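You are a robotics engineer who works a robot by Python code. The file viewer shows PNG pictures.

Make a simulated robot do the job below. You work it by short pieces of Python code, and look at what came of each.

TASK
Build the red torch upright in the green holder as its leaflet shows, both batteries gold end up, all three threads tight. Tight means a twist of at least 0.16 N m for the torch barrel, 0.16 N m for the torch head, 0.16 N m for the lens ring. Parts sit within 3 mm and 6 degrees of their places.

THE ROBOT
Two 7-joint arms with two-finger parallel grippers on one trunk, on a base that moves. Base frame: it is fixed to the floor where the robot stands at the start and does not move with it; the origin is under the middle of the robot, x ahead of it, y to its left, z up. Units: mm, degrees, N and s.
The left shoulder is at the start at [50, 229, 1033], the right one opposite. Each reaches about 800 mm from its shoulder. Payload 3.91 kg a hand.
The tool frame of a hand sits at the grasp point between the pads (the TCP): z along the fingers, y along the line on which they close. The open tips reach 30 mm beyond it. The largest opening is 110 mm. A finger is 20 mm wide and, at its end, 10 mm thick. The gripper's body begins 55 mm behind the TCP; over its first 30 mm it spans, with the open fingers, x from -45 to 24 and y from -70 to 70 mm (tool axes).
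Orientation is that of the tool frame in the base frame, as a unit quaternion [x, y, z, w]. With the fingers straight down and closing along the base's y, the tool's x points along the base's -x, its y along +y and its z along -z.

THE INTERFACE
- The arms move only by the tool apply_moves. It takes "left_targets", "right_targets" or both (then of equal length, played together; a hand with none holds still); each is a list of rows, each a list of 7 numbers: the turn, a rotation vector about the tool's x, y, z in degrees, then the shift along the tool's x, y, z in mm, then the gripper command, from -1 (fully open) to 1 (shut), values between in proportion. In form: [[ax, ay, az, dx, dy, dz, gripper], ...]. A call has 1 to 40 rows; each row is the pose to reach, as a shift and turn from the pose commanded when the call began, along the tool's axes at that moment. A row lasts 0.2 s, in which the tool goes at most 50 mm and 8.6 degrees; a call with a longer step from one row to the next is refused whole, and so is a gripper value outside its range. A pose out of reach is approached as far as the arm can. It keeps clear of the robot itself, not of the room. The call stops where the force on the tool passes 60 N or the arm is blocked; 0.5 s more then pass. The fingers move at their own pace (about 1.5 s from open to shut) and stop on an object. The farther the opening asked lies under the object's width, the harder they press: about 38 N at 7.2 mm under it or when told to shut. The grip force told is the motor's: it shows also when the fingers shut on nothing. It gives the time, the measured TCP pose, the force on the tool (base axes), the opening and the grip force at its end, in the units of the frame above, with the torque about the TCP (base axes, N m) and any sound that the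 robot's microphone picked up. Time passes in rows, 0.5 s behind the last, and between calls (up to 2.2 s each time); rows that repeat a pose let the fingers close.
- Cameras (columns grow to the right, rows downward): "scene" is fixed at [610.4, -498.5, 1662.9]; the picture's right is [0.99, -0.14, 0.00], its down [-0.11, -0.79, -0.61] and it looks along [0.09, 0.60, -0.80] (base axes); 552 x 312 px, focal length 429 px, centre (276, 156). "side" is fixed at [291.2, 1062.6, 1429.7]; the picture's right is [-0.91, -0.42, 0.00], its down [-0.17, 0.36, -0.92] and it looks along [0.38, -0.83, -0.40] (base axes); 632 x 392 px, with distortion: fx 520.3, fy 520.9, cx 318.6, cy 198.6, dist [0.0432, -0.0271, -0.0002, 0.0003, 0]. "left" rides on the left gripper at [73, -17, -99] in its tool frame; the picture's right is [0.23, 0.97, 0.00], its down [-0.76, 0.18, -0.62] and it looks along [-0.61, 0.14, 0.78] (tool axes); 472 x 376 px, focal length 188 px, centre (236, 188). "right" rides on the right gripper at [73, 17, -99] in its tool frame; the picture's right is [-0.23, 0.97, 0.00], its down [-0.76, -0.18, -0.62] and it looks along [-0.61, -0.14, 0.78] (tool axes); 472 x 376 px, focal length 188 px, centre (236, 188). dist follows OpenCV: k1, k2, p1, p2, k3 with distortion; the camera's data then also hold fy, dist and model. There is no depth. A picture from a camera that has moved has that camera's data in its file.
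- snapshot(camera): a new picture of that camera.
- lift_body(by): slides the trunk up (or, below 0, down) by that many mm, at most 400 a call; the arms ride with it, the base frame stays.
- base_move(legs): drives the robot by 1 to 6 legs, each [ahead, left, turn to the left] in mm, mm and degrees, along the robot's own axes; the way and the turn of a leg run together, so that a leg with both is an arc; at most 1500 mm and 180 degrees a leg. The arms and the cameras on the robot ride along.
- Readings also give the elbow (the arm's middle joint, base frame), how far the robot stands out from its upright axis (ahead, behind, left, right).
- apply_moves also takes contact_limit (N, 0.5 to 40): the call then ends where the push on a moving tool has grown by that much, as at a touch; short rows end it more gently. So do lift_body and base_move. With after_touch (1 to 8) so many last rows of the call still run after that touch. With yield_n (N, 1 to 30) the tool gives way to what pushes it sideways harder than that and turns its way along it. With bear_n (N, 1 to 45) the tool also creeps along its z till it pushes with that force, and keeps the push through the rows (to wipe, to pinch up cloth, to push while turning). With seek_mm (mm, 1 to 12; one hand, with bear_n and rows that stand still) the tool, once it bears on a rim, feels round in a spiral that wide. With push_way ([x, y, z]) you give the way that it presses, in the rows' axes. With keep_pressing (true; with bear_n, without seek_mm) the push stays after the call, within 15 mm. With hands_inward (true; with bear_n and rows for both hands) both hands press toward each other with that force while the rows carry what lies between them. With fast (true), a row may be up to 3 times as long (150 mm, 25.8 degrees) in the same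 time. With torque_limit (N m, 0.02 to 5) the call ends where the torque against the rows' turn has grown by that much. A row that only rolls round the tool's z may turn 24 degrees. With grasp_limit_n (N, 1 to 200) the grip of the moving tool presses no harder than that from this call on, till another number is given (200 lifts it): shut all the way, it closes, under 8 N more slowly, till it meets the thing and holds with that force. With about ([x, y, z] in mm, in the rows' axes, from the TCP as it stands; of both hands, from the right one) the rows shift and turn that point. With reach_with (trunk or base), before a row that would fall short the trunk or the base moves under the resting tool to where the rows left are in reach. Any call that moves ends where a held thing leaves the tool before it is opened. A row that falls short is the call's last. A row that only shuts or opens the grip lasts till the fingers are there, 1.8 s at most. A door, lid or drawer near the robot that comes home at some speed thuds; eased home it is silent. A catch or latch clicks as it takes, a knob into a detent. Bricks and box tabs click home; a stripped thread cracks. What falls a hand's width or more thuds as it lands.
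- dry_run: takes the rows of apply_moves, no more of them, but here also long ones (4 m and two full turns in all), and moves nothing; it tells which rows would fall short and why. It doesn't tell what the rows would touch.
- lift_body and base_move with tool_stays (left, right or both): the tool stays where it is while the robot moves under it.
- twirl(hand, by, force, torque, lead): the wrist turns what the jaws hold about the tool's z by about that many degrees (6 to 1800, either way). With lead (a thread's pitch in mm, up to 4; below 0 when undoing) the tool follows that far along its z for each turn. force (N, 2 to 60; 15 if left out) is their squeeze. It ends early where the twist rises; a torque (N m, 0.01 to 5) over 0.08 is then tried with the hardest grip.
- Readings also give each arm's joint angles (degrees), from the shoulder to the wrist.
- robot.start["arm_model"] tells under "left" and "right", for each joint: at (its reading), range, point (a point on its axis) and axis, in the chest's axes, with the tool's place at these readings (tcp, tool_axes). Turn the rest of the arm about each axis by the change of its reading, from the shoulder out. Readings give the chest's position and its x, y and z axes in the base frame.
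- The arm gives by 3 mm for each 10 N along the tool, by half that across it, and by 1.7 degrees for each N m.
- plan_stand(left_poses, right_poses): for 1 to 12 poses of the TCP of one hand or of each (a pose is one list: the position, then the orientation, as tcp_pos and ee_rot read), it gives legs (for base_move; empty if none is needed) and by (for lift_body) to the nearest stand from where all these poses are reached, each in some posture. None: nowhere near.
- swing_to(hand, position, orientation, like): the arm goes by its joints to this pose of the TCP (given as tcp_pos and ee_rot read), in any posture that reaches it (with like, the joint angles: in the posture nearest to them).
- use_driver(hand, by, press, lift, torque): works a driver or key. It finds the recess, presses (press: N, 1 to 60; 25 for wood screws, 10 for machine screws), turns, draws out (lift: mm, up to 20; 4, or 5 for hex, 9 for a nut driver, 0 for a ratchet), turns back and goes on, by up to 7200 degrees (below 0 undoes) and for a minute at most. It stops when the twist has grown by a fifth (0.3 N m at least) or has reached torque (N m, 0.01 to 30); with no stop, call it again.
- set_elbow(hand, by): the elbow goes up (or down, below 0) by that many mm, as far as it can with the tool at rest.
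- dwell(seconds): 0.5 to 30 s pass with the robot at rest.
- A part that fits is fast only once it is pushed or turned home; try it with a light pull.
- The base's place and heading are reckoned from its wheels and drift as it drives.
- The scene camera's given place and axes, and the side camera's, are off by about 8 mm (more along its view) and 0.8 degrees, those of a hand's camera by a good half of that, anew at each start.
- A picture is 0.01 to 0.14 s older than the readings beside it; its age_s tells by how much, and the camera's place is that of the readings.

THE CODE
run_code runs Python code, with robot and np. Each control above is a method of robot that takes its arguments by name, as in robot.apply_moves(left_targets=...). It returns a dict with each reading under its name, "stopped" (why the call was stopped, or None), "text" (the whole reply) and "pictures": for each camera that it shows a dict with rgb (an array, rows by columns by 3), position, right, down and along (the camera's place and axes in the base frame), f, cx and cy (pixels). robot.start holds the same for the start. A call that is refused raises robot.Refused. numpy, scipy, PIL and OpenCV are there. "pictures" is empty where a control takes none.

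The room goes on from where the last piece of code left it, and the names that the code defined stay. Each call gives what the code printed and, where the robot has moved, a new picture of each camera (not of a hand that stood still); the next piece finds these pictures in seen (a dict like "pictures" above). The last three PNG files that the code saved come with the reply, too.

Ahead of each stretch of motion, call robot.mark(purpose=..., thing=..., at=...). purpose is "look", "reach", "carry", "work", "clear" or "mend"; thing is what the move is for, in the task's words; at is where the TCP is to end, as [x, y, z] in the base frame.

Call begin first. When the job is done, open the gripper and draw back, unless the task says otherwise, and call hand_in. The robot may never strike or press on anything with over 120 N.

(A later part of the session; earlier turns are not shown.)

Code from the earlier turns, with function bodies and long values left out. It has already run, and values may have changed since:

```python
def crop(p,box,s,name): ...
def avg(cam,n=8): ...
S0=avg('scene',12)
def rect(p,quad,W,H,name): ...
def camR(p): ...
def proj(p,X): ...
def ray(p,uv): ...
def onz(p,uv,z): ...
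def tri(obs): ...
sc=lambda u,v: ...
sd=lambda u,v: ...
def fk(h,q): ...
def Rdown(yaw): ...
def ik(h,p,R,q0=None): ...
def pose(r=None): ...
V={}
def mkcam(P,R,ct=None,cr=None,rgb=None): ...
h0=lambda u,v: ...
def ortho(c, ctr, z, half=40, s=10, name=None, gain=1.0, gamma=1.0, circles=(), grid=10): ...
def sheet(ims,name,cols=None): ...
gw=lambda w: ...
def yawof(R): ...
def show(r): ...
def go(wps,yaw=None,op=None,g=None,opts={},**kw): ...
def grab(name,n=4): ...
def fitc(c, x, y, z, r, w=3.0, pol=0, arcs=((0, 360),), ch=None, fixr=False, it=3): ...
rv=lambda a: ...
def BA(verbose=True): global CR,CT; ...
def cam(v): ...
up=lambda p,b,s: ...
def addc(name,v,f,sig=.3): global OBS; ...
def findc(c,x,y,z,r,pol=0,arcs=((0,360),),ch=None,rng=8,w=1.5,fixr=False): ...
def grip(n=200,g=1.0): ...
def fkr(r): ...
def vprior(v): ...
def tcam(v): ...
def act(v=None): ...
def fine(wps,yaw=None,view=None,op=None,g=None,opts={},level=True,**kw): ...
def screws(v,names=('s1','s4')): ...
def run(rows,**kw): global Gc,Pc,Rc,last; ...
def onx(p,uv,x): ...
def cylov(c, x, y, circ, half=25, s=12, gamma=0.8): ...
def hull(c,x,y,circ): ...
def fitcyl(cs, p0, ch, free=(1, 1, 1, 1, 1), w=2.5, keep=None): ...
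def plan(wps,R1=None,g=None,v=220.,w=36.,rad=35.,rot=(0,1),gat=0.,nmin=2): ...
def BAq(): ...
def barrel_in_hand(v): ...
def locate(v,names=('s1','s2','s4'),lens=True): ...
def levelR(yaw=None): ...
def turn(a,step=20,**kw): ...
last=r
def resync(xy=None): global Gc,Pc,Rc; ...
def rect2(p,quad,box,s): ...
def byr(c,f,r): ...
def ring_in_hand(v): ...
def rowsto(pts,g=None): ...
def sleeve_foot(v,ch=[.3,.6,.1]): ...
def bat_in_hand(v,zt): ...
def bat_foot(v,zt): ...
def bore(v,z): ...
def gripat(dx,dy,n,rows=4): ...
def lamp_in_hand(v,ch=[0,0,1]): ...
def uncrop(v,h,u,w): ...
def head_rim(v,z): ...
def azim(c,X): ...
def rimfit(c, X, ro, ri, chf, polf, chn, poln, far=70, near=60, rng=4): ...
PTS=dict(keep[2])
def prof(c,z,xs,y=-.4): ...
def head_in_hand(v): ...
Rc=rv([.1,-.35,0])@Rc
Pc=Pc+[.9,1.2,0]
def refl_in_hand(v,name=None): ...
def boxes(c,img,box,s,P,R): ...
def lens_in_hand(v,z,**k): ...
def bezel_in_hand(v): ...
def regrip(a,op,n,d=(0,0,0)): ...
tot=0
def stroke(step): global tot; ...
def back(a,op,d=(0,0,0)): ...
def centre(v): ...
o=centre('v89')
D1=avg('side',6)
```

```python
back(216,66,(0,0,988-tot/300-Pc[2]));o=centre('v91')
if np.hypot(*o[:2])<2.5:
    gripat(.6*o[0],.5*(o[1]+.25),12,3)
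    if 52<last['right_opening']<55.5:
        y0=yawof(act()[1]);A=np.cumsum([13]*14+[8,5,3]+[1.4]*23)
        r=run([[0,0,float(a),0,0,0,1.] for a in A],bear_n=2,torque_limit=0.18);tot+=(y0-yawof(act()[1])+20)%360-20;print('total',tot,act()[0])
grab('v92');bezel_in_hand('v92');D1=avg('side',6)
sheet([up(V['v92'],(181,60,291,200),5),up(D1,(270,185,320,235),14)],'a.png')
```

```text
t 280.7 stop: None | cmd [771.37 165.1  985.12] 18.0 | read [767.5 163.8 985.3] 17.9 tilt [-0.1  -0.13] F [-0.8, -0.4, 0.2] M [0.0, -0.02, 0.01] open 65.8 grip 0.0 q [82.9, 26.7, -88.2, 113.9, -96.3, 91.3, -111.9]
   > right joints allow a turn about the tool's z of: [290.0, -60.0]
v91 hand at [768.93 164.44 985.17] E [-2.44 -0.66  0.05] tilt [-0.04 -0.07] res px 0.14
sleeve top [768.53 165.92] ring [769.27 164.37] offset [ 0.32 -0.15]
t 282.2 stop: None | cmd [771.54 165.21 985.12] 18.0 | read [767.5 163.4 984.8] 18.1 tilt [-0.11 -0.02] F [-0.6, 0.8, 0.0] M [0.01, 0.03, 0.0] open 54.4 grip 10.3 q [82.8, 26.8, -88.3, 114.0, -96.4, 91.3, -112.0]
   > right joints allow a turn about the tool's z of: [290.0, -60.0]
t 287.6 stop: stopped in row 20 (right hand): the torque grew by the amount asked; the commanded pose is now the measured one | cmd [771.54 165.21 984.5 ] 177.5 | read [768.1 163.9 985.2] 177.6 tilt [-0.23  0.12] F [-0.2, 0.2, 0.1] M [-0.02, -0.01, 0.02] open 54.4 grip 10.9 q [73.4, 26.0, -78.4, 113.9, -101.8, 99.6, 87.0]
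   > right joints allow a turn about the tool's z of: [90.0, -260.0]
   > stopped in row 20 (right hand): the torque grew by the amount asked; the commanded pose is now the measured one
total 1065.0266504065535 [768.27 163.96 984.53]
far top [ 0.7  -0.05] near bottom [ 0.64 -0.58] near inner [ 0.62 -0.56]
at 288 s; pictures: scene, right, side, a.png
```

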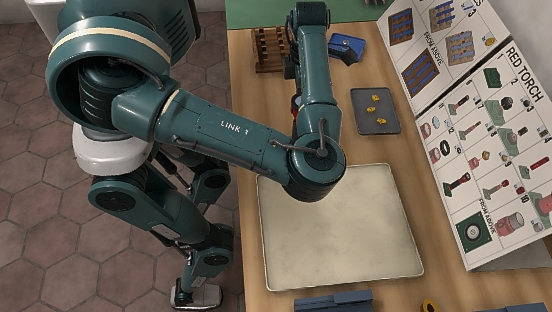

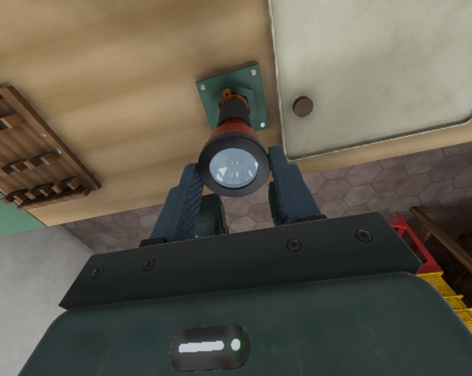

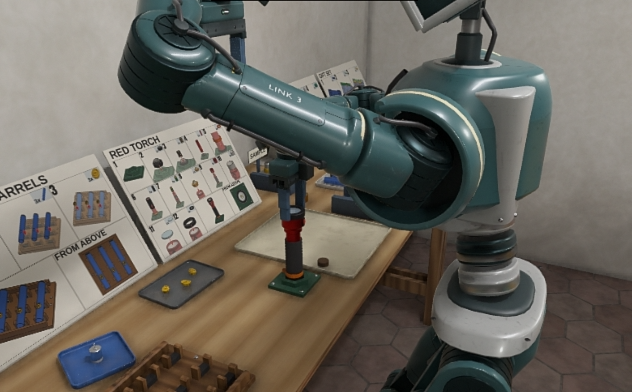

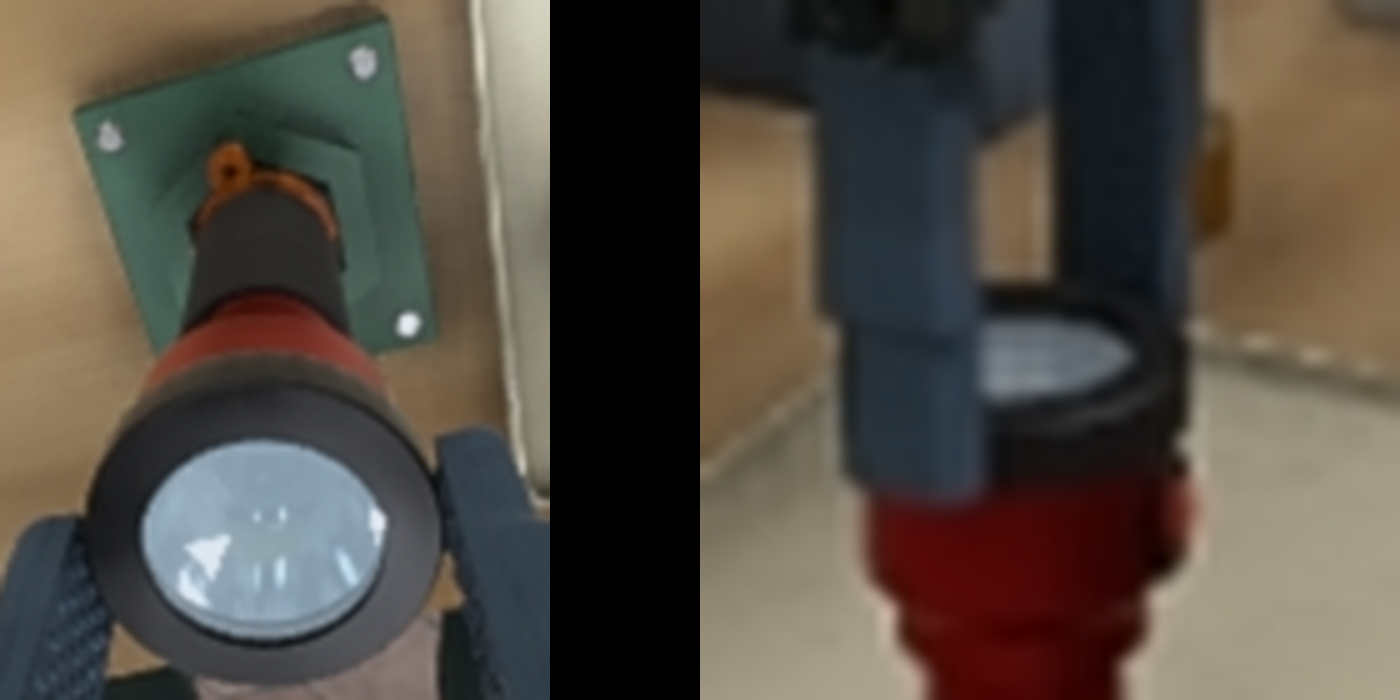

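```python
r=turn(30,step=1,torque_limit=0.22,grasp_limit_n=16)
if r['stopped']: r=run([[0,0,.35,0,0,0,1.],[0,0,.7,0,0,0,1.]])
```

```text
t 290.5 stop: stopped in row 6 (right hand): the torque grew by the amount asked; the commanded pose is now the measured one | cmd [771.54 165.21 984.64] 172.9 | read [767.7 163.9 985.2] 172.9 tilt [-0.11  0.12] F [-1.0, 0.5, 0.0] M [-0.01, -0.02, 0.09] open 54.5 grip 14.7 q [73.1, 25.9, -78.1, 114.1, -102.1, 99.9, 91.7]
   > right joints allow a turn about the tool's z of: [80.0, -260.0]
   > stopped in row 6 (right hand): the torque grew by the amount asked; the commanded pose is now the measured one
t 291.0 stop: None | cmd [771.54 165.21 984.64] 172.2 | read [767.7 164.  985.2] 172.8 tilt [-0.11  0.12] F [-0.2, -0.1, -0.4] M [-0.01, -0.04, 0.23] open 54.5 grip 14.9 q [73.2, 25.9, -78.1, 114.1, -102.1, 99.9, 91.8]
   > right joints allow a turn about the tool's z of: [80.0, -260.0]
at 291 s; pictures: scene, right, side
```

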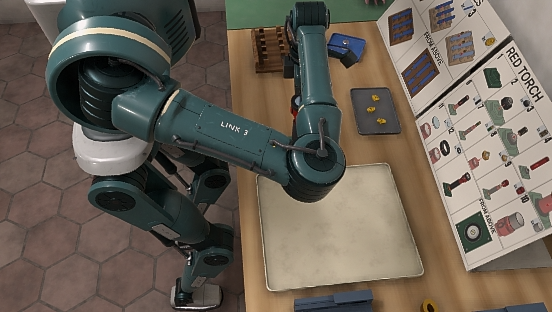

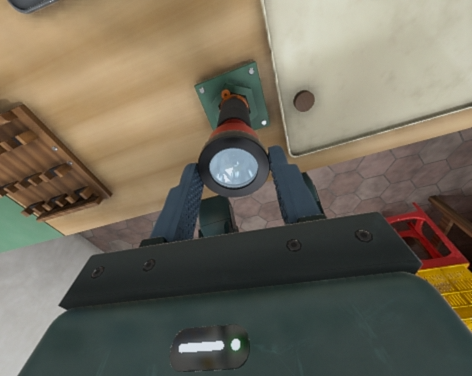

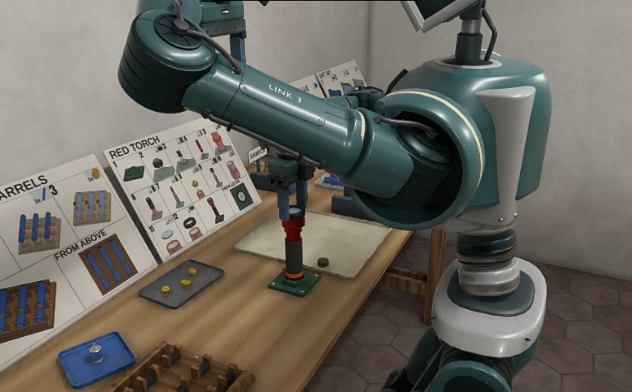

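```python
robot.mark(purpose='clear',thing='red torch',at=[775,-40,1085])
run([[0,0,0,0,0,0,gw(80)]]);grab('v93');P,R=locate('v93',('s2','s3','s4'),lens=False)
go([[Pc[0],Pc[1],1070],[777,-40,1085]],g=-1.,rad=40,gat=.15);grab('v94')
D1=avg('side',8);S1=avg('scene',8)
sheet([up(D1,(265,195,325,305),8),up(S1,(270,85,330,175),10),ortho(cam('v93'),(768,164),810,45,6)],'a.png')
sheet([up(S0,(225,0,552,312),2),up(S1,(225,0,552,312),2)],'b.png')
c=cam('v93');print(findc(c,768,164,961,18.7,pol=-1,rng=5),np.mean([PTS[k] for k in('s1','s2','s3','s4')],0))
```

```text
t 291.8 stop: None | cmd [771.54 165.21 984.64] 172.2 | read [767.7 164.  985.2] 172.3 tilt [-0.11  0.12] F [0.2, -0.1, -0.5] M [0.03, -0.01, -0.01] open 79.5 grip 0.1 q [73.1, 25.9, -78.1, 114.1, -102.1, 99.9, 92.3]
   > right joints allow a turn about the tool's z of: [80.0, -260.0]
v93 hand at [768.57 163.95 984.41] E [-2.96 -1.26 -0.23] tilt [-0.09  0.08] res px 0.2
t 294.1 stop: None | cmd [ 777.  -40. 1085.] 172.2 | read [ 773.7  -41.9 1083.4] 172.4 tilt [-0.11  0.12] F [0.4, -0.3, 0.3] M [0.01, 0.0, -0.01] open 110.1 grip 0.0 q [88.9, 63.4, -75.1, 121.0, -83.0, 102.1, 65.0]
   > right joints allow a turn about the tool's z of: [100.0, -230.0]
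[767.1  164.41 961.    17.85   0.19   1.  ] [767.71 164.2  788.84]
at 294 s; pictures: scene, right, side, a.png, b.png
```

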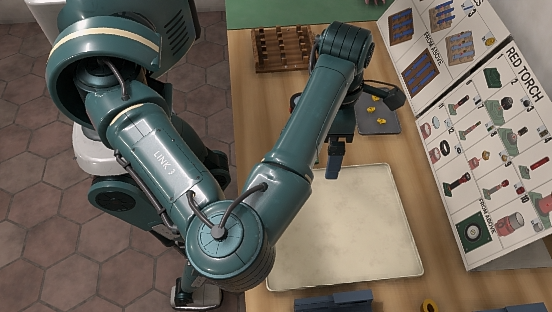

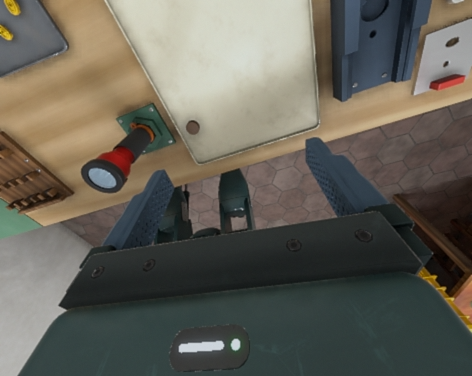

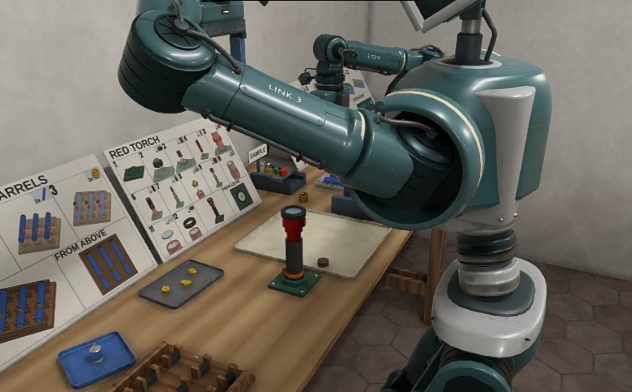

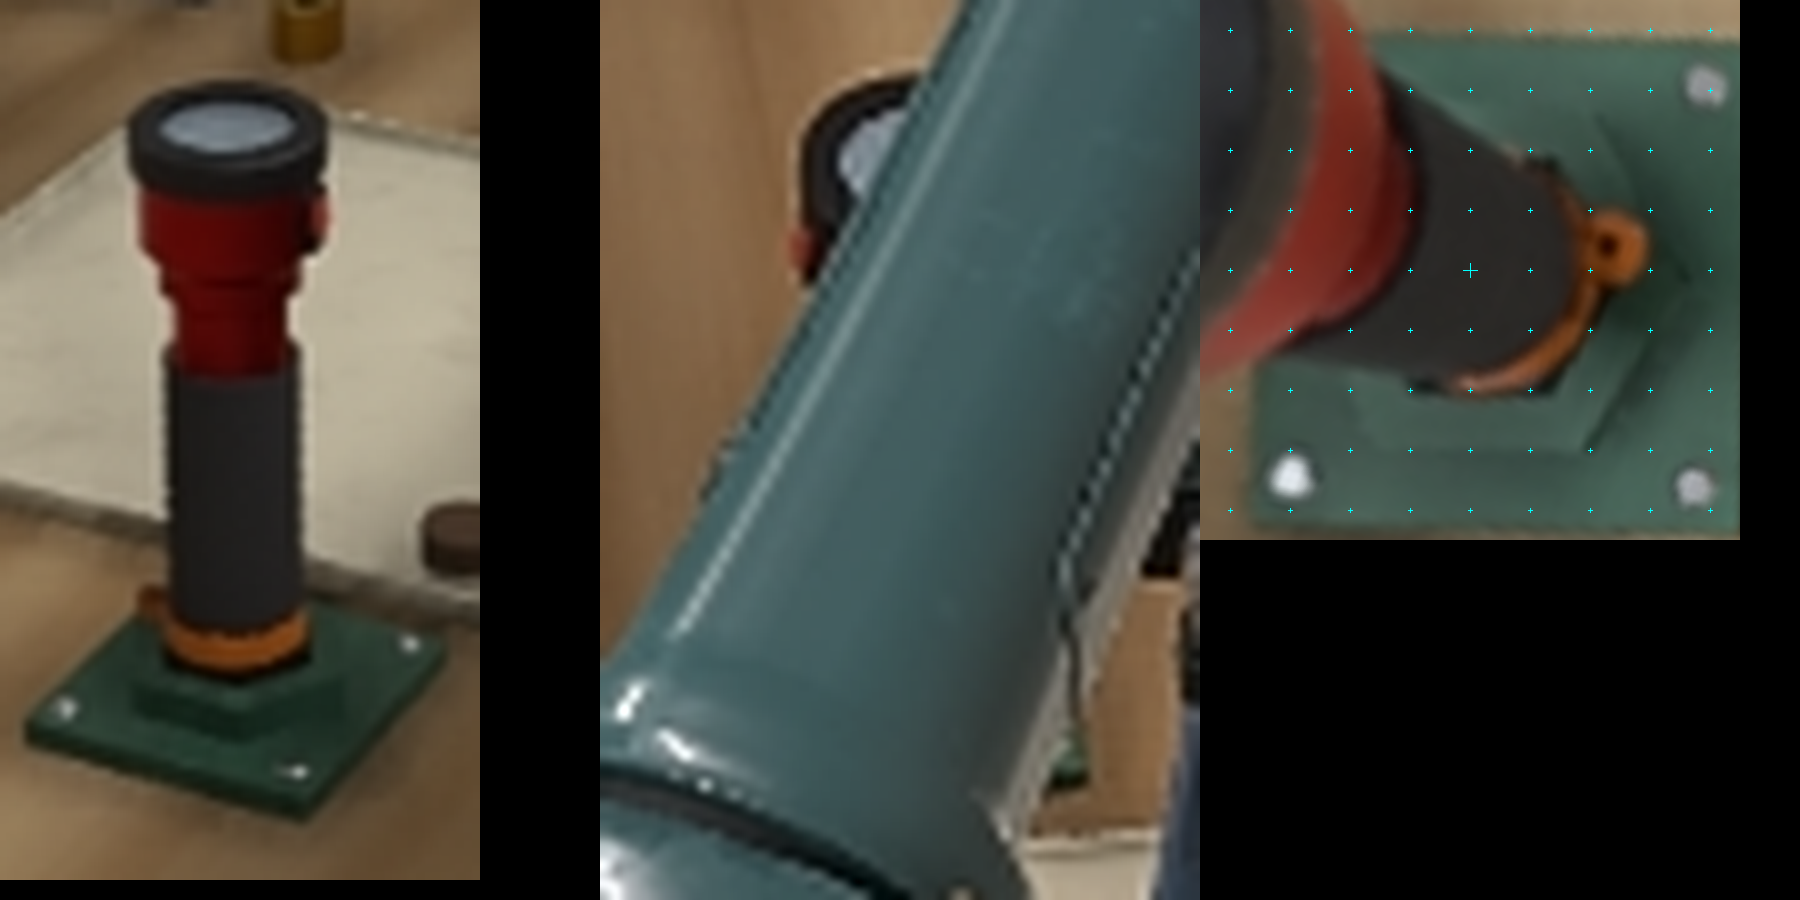

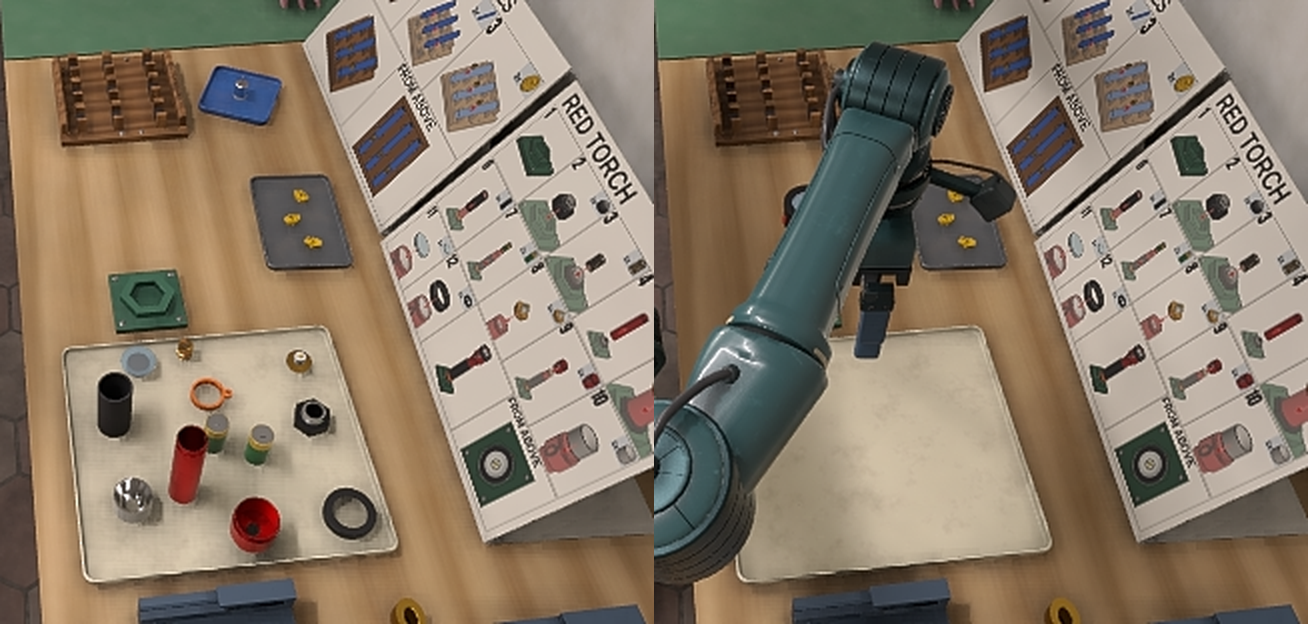

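Request:
hand_in()

```text
Handed in.
```

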